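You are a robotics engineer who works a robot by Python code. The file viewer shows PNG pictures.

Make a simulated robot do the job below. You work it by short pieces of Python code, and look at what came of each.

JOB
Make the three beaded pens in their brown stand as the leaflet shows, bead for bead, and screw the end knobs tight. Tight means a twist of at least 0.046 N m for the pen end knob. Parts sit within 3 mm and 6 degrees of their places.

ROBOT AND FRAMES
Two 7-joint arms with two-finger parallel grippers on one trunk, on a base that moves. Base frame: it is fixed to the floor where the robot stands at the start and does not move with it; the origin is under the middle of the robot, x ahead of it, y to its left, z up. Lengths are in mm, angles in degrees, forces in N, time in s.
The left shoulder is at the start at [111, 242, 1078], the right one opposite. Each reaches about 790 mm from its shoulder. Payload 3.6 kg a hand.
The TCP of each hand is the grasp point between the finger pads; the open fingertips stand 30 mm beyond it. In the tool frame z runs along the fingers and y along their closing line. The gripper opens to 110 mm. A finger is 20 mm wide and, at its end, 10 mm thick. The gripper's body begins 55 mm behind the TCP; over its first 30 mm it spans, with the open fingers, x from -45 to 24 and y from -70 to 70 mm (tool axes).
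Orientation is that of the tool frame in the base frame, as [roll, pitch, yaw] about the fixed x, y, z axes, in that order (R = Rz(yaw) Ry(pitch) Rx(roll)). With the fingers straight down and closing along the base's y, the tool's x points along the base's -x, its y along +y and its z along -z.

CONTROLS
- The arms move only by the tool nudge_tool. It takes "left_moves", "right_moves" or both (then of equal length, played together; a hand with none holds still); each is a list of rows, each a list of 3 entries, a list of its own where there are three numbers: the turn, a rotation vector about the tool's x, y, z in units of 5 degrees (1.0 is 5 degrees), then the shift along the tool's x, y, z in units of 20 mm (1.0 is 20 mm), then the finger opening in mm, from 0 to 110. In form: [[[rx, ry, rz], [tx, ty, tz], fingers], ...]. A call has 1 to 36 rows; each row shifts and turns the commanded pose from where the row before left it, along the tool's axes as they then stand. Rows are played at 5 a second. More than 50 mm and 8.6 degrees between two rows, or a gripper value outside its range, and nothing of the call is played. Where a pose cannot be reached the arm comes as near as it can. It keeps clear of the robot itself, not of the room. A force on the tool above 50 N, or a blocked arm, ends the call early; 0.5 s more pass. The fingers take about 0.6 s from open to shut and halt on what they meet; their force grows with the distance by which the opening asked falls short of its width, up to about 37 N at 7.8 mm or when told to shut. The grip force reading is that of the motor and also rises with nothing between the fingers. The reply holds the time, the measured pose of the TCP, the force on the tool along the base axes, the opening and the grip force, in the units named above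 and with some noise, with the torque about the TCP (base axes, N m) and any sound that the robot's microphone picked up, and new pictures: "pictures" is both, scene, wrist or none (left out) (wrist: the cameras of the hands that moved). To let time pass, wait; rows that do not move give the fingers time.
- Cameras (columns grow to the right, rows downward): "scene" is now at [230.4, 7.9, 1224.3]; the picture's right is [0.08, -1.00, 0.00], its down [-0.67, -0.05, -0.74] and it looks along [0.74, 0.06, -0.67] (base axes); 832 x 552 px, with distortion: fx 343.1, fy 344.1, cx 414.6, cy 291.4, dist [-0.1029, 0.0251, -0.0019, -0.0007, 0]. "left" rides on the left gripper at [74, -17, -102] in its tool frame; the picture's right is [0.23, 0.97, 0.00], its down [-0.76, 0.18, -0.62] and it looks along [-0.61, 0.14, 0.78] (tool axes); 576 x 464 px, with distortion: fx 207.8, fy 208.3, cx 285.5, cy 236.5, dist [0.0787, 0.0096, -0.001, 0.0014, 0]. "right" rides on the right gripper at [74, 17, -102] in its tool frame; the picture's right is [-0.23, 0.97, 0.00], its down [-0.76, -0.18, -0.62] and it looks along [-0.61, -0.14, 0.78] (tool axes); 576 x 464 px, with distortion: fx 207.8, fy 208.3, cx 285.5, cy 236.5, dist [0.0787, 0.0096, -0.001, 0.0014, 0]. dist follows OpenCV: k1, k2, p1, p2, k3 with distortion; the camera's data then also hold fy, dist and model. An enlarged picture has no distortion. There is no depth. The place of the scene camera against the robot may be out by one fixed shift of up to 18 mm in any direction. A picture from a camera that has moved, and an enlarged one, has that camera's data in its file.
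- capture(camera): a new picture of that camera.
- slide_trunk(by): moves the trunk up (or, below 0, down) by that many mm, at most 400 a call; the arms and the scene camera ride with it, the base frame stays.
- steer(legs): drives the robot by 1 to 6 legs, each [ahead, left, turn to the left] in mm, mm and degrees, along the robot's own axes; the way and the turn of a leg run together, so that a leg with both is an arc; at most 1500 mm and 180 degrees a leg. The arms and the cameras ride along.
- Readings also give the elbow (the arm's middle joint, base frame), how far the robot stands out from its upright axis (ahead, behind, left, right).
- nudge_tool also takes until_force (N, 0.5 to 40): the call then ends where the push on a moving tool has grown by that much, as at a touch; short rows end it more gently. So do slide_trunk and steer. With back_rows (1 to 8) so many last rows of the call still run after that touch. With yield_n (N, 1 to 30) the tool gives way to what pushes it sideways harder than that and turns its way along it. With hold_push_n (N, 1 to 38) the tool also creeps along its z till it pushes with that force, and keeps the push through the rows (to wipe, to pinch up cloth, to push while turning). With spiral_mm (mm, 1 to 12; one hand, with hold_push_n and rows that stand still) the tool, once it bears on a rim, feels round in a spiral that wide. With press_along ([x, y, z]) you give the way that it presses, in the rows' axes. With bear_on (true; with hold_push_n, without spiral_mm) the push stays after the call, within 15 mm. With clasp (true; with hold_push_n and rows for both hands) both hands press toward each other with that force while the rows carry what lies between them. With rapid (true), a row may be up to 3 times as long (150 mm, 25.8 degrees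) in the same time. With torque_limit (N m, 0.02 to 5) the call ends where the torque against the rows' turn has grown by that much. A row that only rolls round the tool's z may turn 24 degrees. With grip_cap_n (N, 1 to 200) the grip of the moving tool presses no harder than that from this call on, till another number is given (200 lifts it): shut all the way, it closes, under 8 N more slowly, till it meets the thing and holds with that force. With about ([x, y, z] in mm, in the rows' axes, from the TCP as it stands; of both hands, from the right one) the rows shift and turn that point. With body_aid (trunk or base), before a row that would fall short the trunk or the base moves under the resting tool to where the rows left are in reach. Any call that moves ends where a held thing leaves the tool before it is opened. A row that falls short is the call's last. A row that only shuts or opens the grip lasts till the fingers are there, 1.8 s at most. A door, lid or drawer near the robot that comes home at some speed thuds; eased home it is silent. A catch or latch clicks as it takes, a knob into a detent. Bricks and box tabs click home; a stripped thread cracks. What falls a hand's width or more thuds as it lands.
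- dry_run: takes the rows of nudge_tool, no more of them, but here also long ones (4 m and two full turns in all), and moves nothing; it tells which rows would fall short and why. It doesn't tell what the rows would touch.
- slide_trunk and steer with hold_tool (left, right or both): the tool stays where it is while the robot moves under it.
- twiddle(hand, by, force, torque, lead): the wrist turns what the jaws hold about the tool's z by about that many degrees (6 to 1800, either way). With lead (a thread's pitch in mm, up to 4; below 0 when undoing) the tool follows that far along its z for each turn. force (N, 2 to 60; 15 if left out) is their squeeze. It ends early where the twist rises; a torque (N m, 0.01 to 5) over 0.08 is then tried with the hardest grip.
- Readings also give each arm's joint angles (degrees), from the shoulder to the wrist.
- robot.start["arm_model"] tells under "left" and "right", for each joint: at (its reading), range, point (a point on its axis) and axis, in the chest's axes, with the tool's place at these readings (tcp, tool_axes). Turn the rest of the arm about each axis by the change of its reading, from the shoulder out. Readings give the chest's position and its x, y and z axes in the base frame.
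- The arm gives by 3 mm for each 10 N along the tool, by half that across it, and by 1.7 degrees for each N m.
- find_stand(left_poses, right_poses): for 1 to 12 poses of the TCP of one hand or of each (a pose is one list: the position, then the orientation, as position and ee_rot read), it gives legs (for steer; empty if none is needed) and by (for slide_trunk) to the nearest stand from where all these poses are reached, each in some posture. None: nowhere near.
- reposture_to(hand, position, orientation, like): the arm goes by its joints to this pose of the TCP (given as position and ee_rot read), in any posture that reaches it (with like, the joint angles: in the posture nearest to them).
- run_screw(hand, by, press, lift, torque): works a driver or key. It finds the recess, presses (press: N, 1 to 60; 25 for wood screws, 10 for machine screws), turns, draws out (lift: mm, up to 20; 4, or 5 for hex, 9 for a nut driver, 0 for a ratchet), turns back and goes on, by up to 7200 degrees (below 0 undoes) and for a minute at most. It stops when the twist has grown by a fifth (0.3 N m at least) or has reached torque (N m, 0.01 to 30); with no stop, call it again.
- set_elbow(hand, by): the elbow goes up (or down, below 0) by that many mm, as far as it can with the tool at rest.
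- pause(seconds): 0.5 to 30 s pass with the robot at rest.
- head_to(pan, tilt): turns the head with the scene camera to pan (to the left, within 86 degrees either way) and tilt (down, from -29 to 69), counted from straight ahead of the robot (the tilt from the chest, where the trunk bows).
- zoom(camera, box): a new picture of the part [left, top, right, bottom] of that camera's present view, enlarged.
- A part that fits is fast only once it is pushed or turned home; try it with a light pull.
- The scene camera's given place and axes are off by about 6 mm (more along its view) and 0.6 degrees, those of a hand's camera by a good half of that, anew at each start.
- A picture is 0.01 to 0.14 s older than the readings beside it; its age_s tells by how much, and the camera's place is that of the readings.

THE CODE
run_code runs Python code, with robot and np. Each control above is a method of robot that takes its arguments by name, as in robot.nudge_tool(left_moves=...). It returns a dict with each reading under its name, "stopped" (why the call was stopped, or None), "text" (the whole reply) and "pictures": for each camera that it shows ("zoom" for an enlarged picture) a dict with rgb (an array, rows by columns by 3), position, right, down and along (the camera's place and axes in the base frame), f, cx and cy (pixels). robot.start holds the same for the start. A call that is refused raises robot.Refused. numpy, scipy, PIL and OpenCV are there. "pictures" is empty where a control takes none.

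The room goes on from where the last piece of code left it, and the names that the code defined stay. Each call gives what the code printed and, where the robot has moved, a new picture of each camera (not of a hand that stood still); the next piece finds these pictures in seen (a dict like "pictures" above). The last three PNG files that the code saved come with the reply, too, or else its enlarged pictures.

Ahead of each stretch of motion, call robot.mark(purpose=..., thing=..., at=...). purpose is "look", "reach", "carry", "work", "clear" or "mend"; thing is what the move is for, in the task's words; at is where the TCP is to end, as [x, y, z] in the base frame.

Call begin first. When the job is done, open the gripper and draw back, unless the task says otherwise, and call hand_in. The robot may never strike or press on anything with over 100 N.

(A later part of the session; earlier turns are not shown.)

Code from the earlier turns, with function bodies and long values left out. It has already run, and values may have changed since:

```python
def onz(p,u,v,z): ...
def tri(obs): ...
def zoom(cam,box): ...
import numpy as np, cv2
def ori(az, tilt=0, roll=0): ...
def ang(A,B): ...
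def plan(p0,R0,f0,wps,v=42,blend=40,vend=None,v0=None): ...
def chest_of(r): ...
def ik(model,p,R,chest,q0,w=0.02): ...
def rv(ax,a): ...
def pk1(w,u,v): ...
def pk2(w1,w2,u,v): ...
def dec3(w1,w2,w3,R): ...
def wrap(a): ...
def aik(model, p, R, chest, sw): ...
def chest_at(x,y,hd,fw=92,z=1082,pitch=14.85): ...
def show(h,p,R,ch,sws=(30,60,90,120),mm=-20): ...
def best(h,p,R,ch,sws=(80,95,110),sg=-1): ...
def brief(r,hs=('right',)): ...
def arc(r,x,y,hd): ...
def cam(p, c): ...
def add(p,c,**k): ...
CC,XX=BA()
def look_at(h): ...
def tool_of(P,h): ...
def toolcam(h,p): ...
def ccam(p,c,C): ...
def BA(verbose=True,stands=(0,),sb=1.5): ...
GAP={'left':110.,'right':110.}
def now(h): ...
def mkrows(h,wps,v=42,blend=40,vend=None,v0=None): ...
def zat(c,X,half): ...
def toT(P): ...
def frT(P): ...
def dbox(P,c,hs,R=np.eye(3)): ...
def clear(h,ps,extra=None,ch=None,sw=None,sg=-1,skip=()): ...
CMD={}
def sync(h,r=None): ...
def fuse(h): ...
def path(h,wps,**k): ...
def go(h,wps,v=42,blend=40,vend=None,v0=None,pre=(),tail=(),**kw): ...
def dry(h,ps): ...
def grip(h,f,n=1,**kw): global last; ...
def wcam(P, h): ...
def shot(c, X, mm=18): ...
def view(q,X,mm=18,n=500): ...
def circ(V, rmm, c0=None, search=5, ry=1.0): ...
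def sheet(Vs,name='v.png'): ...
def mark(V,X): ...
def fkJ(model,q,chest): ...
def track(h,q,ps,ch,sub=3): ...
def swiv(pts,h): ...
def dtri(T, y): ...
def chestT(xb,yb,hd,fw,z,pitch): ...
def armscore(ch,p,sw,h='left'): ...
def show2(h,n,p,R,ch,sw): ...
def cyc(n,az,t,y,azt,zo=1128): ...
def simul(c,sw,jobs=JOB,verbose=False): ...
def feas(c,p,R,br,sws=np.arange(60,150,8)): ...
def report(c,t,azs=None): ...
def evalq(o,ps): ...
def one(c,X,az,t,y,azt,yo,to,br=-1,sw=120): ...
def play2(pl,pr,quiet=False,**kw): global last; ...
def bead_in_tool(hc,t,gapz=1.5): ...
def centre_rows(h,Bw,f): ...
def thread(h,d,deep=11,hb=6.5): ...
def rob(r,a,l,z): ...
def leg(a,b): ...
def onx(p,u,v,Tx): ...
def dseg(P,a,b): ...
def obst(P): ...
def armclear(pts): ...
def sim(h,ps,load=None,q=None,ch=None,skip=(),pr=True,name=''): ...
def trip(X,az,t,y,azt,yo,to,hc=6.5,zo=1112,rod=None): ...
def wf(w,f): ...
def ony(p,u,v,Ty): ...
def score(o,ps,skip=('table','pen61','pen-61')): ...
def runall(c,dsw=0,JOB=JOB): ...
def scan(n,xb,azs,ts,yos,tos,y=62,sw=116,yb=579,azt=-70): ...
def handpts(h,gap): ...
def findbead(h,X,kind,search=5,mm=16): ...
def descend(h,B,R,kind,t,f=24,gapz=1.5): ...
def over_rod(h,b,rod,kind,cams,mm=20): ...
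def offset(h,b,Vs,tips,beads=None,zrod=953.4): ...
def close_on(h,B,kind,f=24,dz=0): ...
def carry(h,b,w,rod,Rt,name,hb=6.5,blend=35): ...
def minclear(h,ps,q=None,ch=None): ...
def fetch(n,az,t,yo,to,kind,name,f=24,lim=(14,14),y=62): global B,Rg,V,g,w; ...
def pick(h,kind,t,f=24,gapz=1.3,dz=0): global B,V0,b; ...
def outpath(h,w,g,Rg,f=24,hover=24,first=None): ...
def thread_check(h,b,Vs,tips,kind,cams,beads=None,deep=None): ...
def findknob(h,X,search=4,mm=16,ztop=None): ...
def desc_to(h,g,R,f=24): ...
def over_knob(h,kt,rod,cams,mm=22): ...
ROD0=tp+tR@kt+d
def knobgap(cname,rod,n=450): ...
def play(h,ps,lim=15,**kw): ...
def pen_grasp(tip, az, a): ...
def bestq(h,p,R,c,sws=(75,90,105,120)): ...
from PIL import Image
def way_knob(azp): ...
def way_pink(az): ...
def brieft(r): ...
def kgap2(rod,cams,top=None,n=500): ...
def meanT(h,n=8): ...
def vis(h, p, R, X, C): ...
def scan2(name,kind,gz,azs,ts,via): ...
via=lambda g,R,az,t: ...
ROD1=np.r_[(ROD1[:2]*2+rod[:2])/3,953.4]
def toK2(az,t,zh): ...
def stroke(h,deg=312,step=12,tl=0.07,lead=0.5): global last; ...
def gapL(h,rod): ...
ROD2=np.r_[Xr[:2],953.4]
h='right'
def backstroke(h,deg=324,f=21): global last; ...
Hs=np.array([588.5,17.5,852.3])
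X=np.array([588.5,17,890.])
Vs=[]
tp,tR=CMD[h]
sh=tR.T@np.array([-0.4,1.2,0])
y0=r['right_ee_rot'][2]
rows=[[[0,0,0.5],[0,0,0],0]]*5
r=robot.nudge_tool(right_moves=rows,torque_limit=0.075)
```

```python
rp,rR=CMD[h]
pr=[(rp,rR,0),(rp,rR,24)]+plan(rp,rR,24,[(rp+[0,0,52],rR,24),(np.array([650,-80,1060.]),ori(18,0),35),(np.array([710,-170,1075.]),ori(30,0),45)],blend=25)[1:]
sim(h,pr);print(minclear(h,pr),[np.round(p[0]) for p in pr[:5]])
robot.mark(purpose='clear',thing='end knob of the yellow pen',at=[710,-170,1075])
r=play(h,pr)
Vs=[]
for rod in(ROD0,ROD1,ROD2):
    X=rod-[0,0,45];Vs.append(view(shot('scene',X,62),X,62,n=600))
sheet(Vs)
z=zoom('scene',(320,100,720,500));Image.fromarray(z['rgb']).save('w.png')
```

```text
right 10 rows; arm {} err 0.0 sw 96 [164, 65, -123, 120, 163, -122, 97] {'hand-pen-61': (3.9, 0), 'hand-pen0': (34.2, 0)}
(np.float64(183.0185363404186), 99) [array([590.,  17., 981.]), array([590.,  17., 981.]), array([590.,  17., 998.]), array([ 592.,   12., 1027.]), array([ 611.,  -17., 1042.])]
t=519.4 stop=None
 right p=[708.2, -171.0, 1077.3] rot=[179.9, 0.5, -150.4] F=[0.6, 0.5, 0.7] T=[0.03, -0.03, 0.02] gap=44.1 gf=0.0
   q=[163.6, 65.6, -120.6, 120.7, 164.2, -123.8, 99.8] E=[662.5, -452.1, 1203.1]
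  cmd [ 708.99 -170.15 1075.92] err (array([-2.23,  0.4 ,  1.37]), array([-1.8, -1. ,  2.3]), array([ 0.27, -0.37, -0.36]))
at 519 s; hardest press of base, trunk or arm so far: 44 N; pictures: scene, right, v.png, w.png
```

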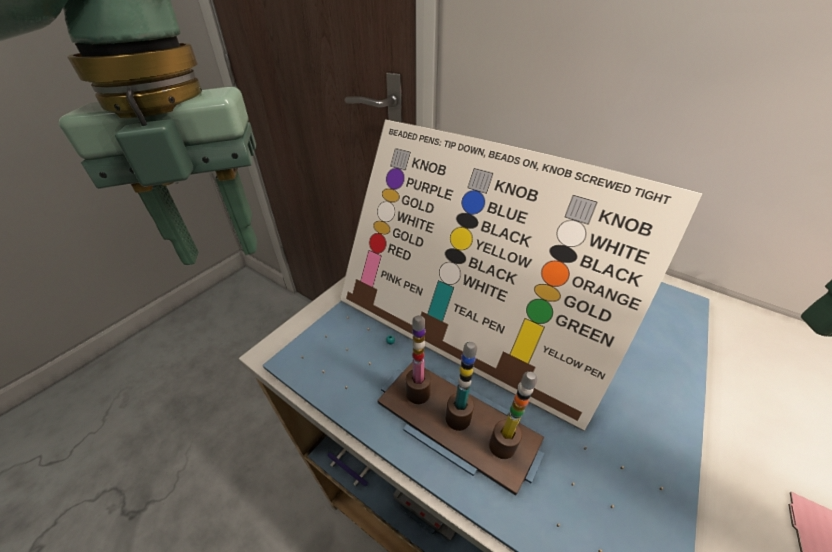

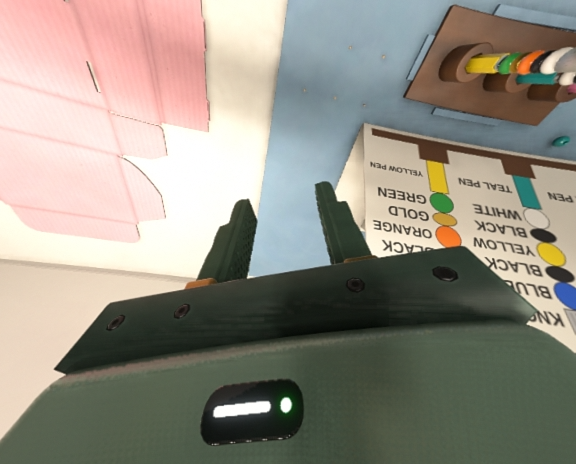

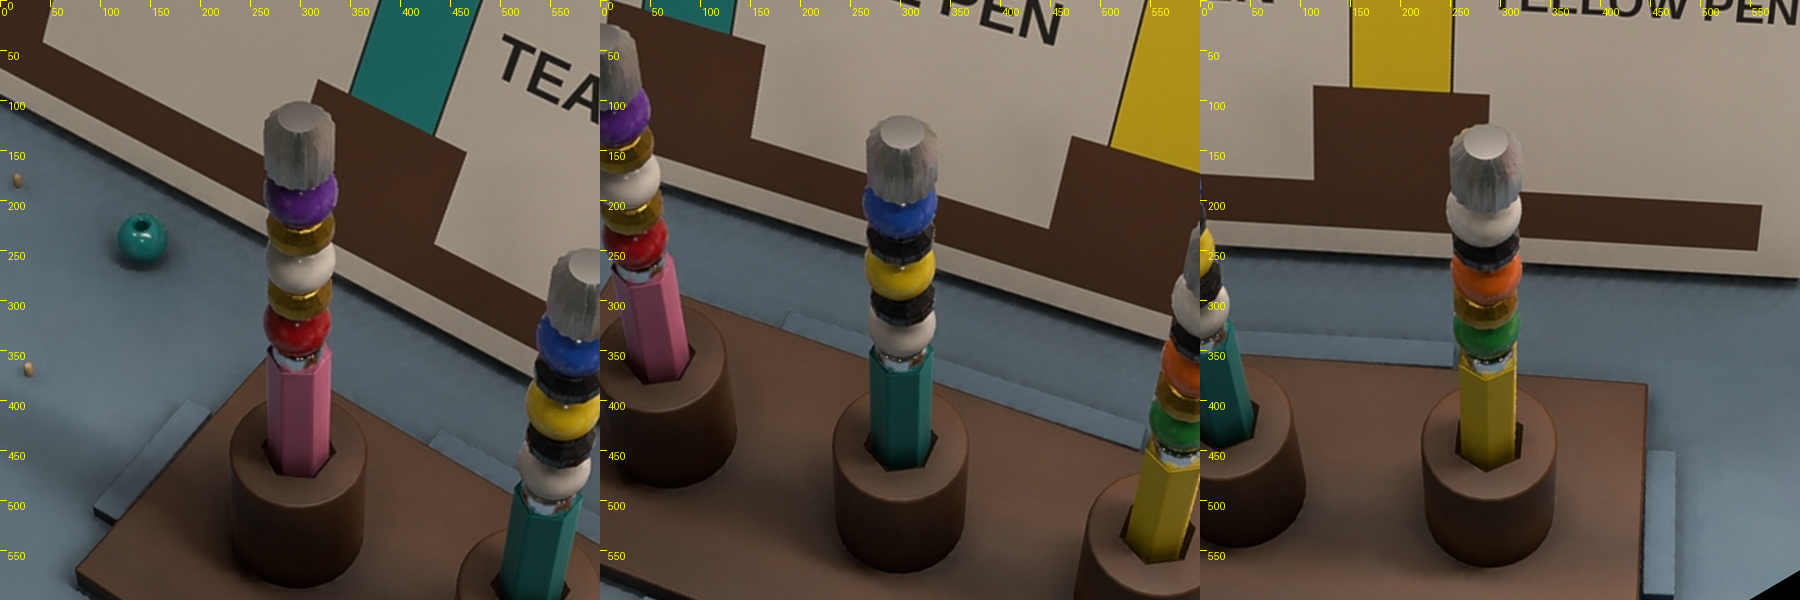

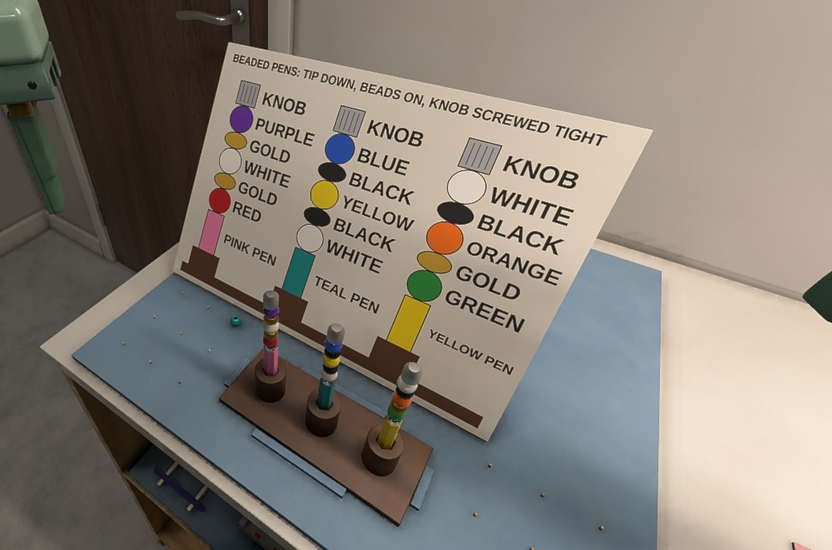

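```python
Vs=[]
for rod in(ROD0,ROD1,ROD2):
    ob=[];T=rod+[0,0,9]
    for k in('scene','left'):
        V=view(shot(k,T),T,14,n=300);c=circ(V,4.03,search=4,ry=abs(V['along'][2]));ob.append((V,c[0],c[1]));Vs.append(V)
    print('knob top',tri(ob))
sheet(Vs)
Vb=[]
for n,k in(('teal','scene'),('pinkb','right'),('pinkb','left')):
    try:
        Bq,V=findbead(k,XX[n],'round');Vb.append(V)
    except Exception as e:print(n,k,'not in view',e)
sheet(Vb,'w.png')
```

```text
knob top (array([579.65, 141.04, 963.56]), [0.25, 0.25])
knob top (array([583.5 ,  79.34, 963.95]), [0.02, 0.02])
knob top (array([587.23,  17.74, 964.2 ]), [0.13, 0.13])
bead [627.36 234.71 814.3 ] moved [-0.66 -0.13] r 7.02
bead [ 551.27 -165.8   814.3 ] moved [-6.52 -3.03] r 7.10
bead [ 555.79 -168.69  814.3 ] moved [-2.01 -5.91] r 7.09
at 519 s; hardest press of base, trunk or arm so far: 44 N; pictures: v.png, w.png
```

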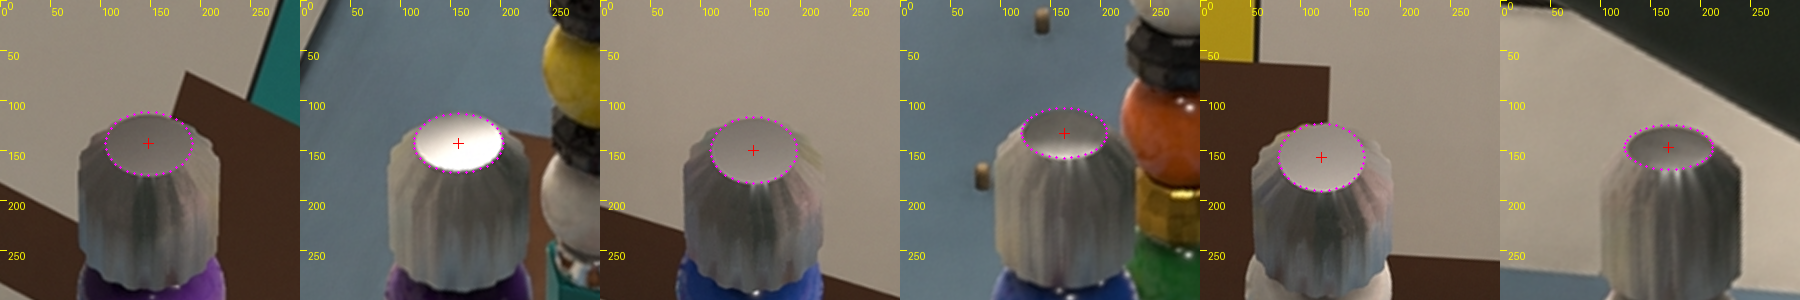

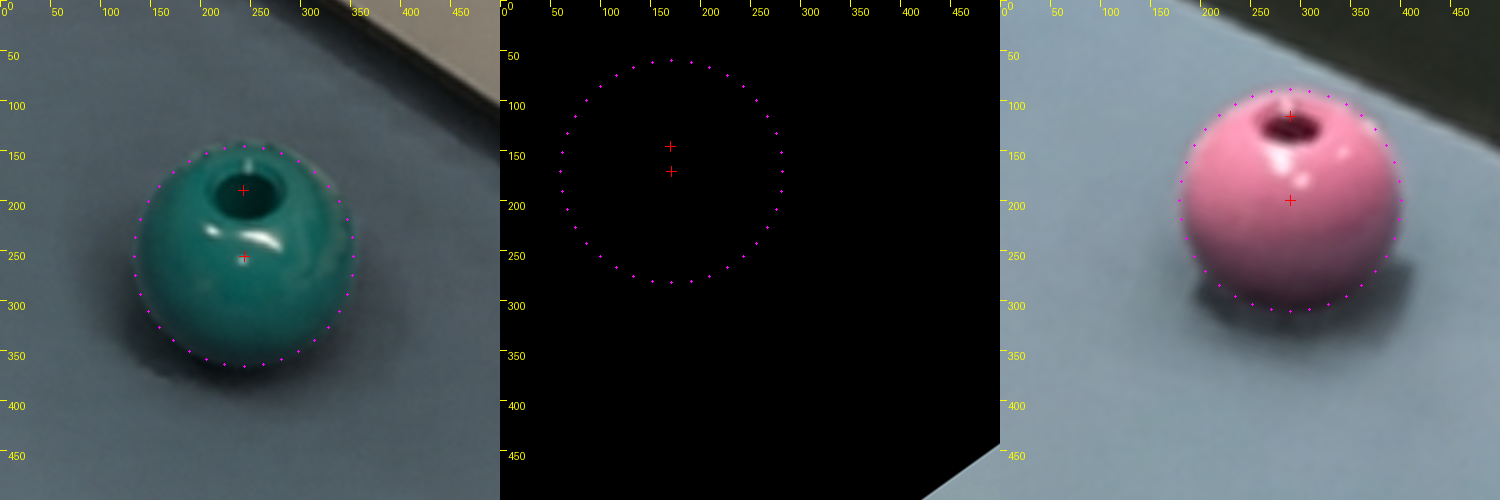

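Request:
hand_in()

```text
Handed in.
```

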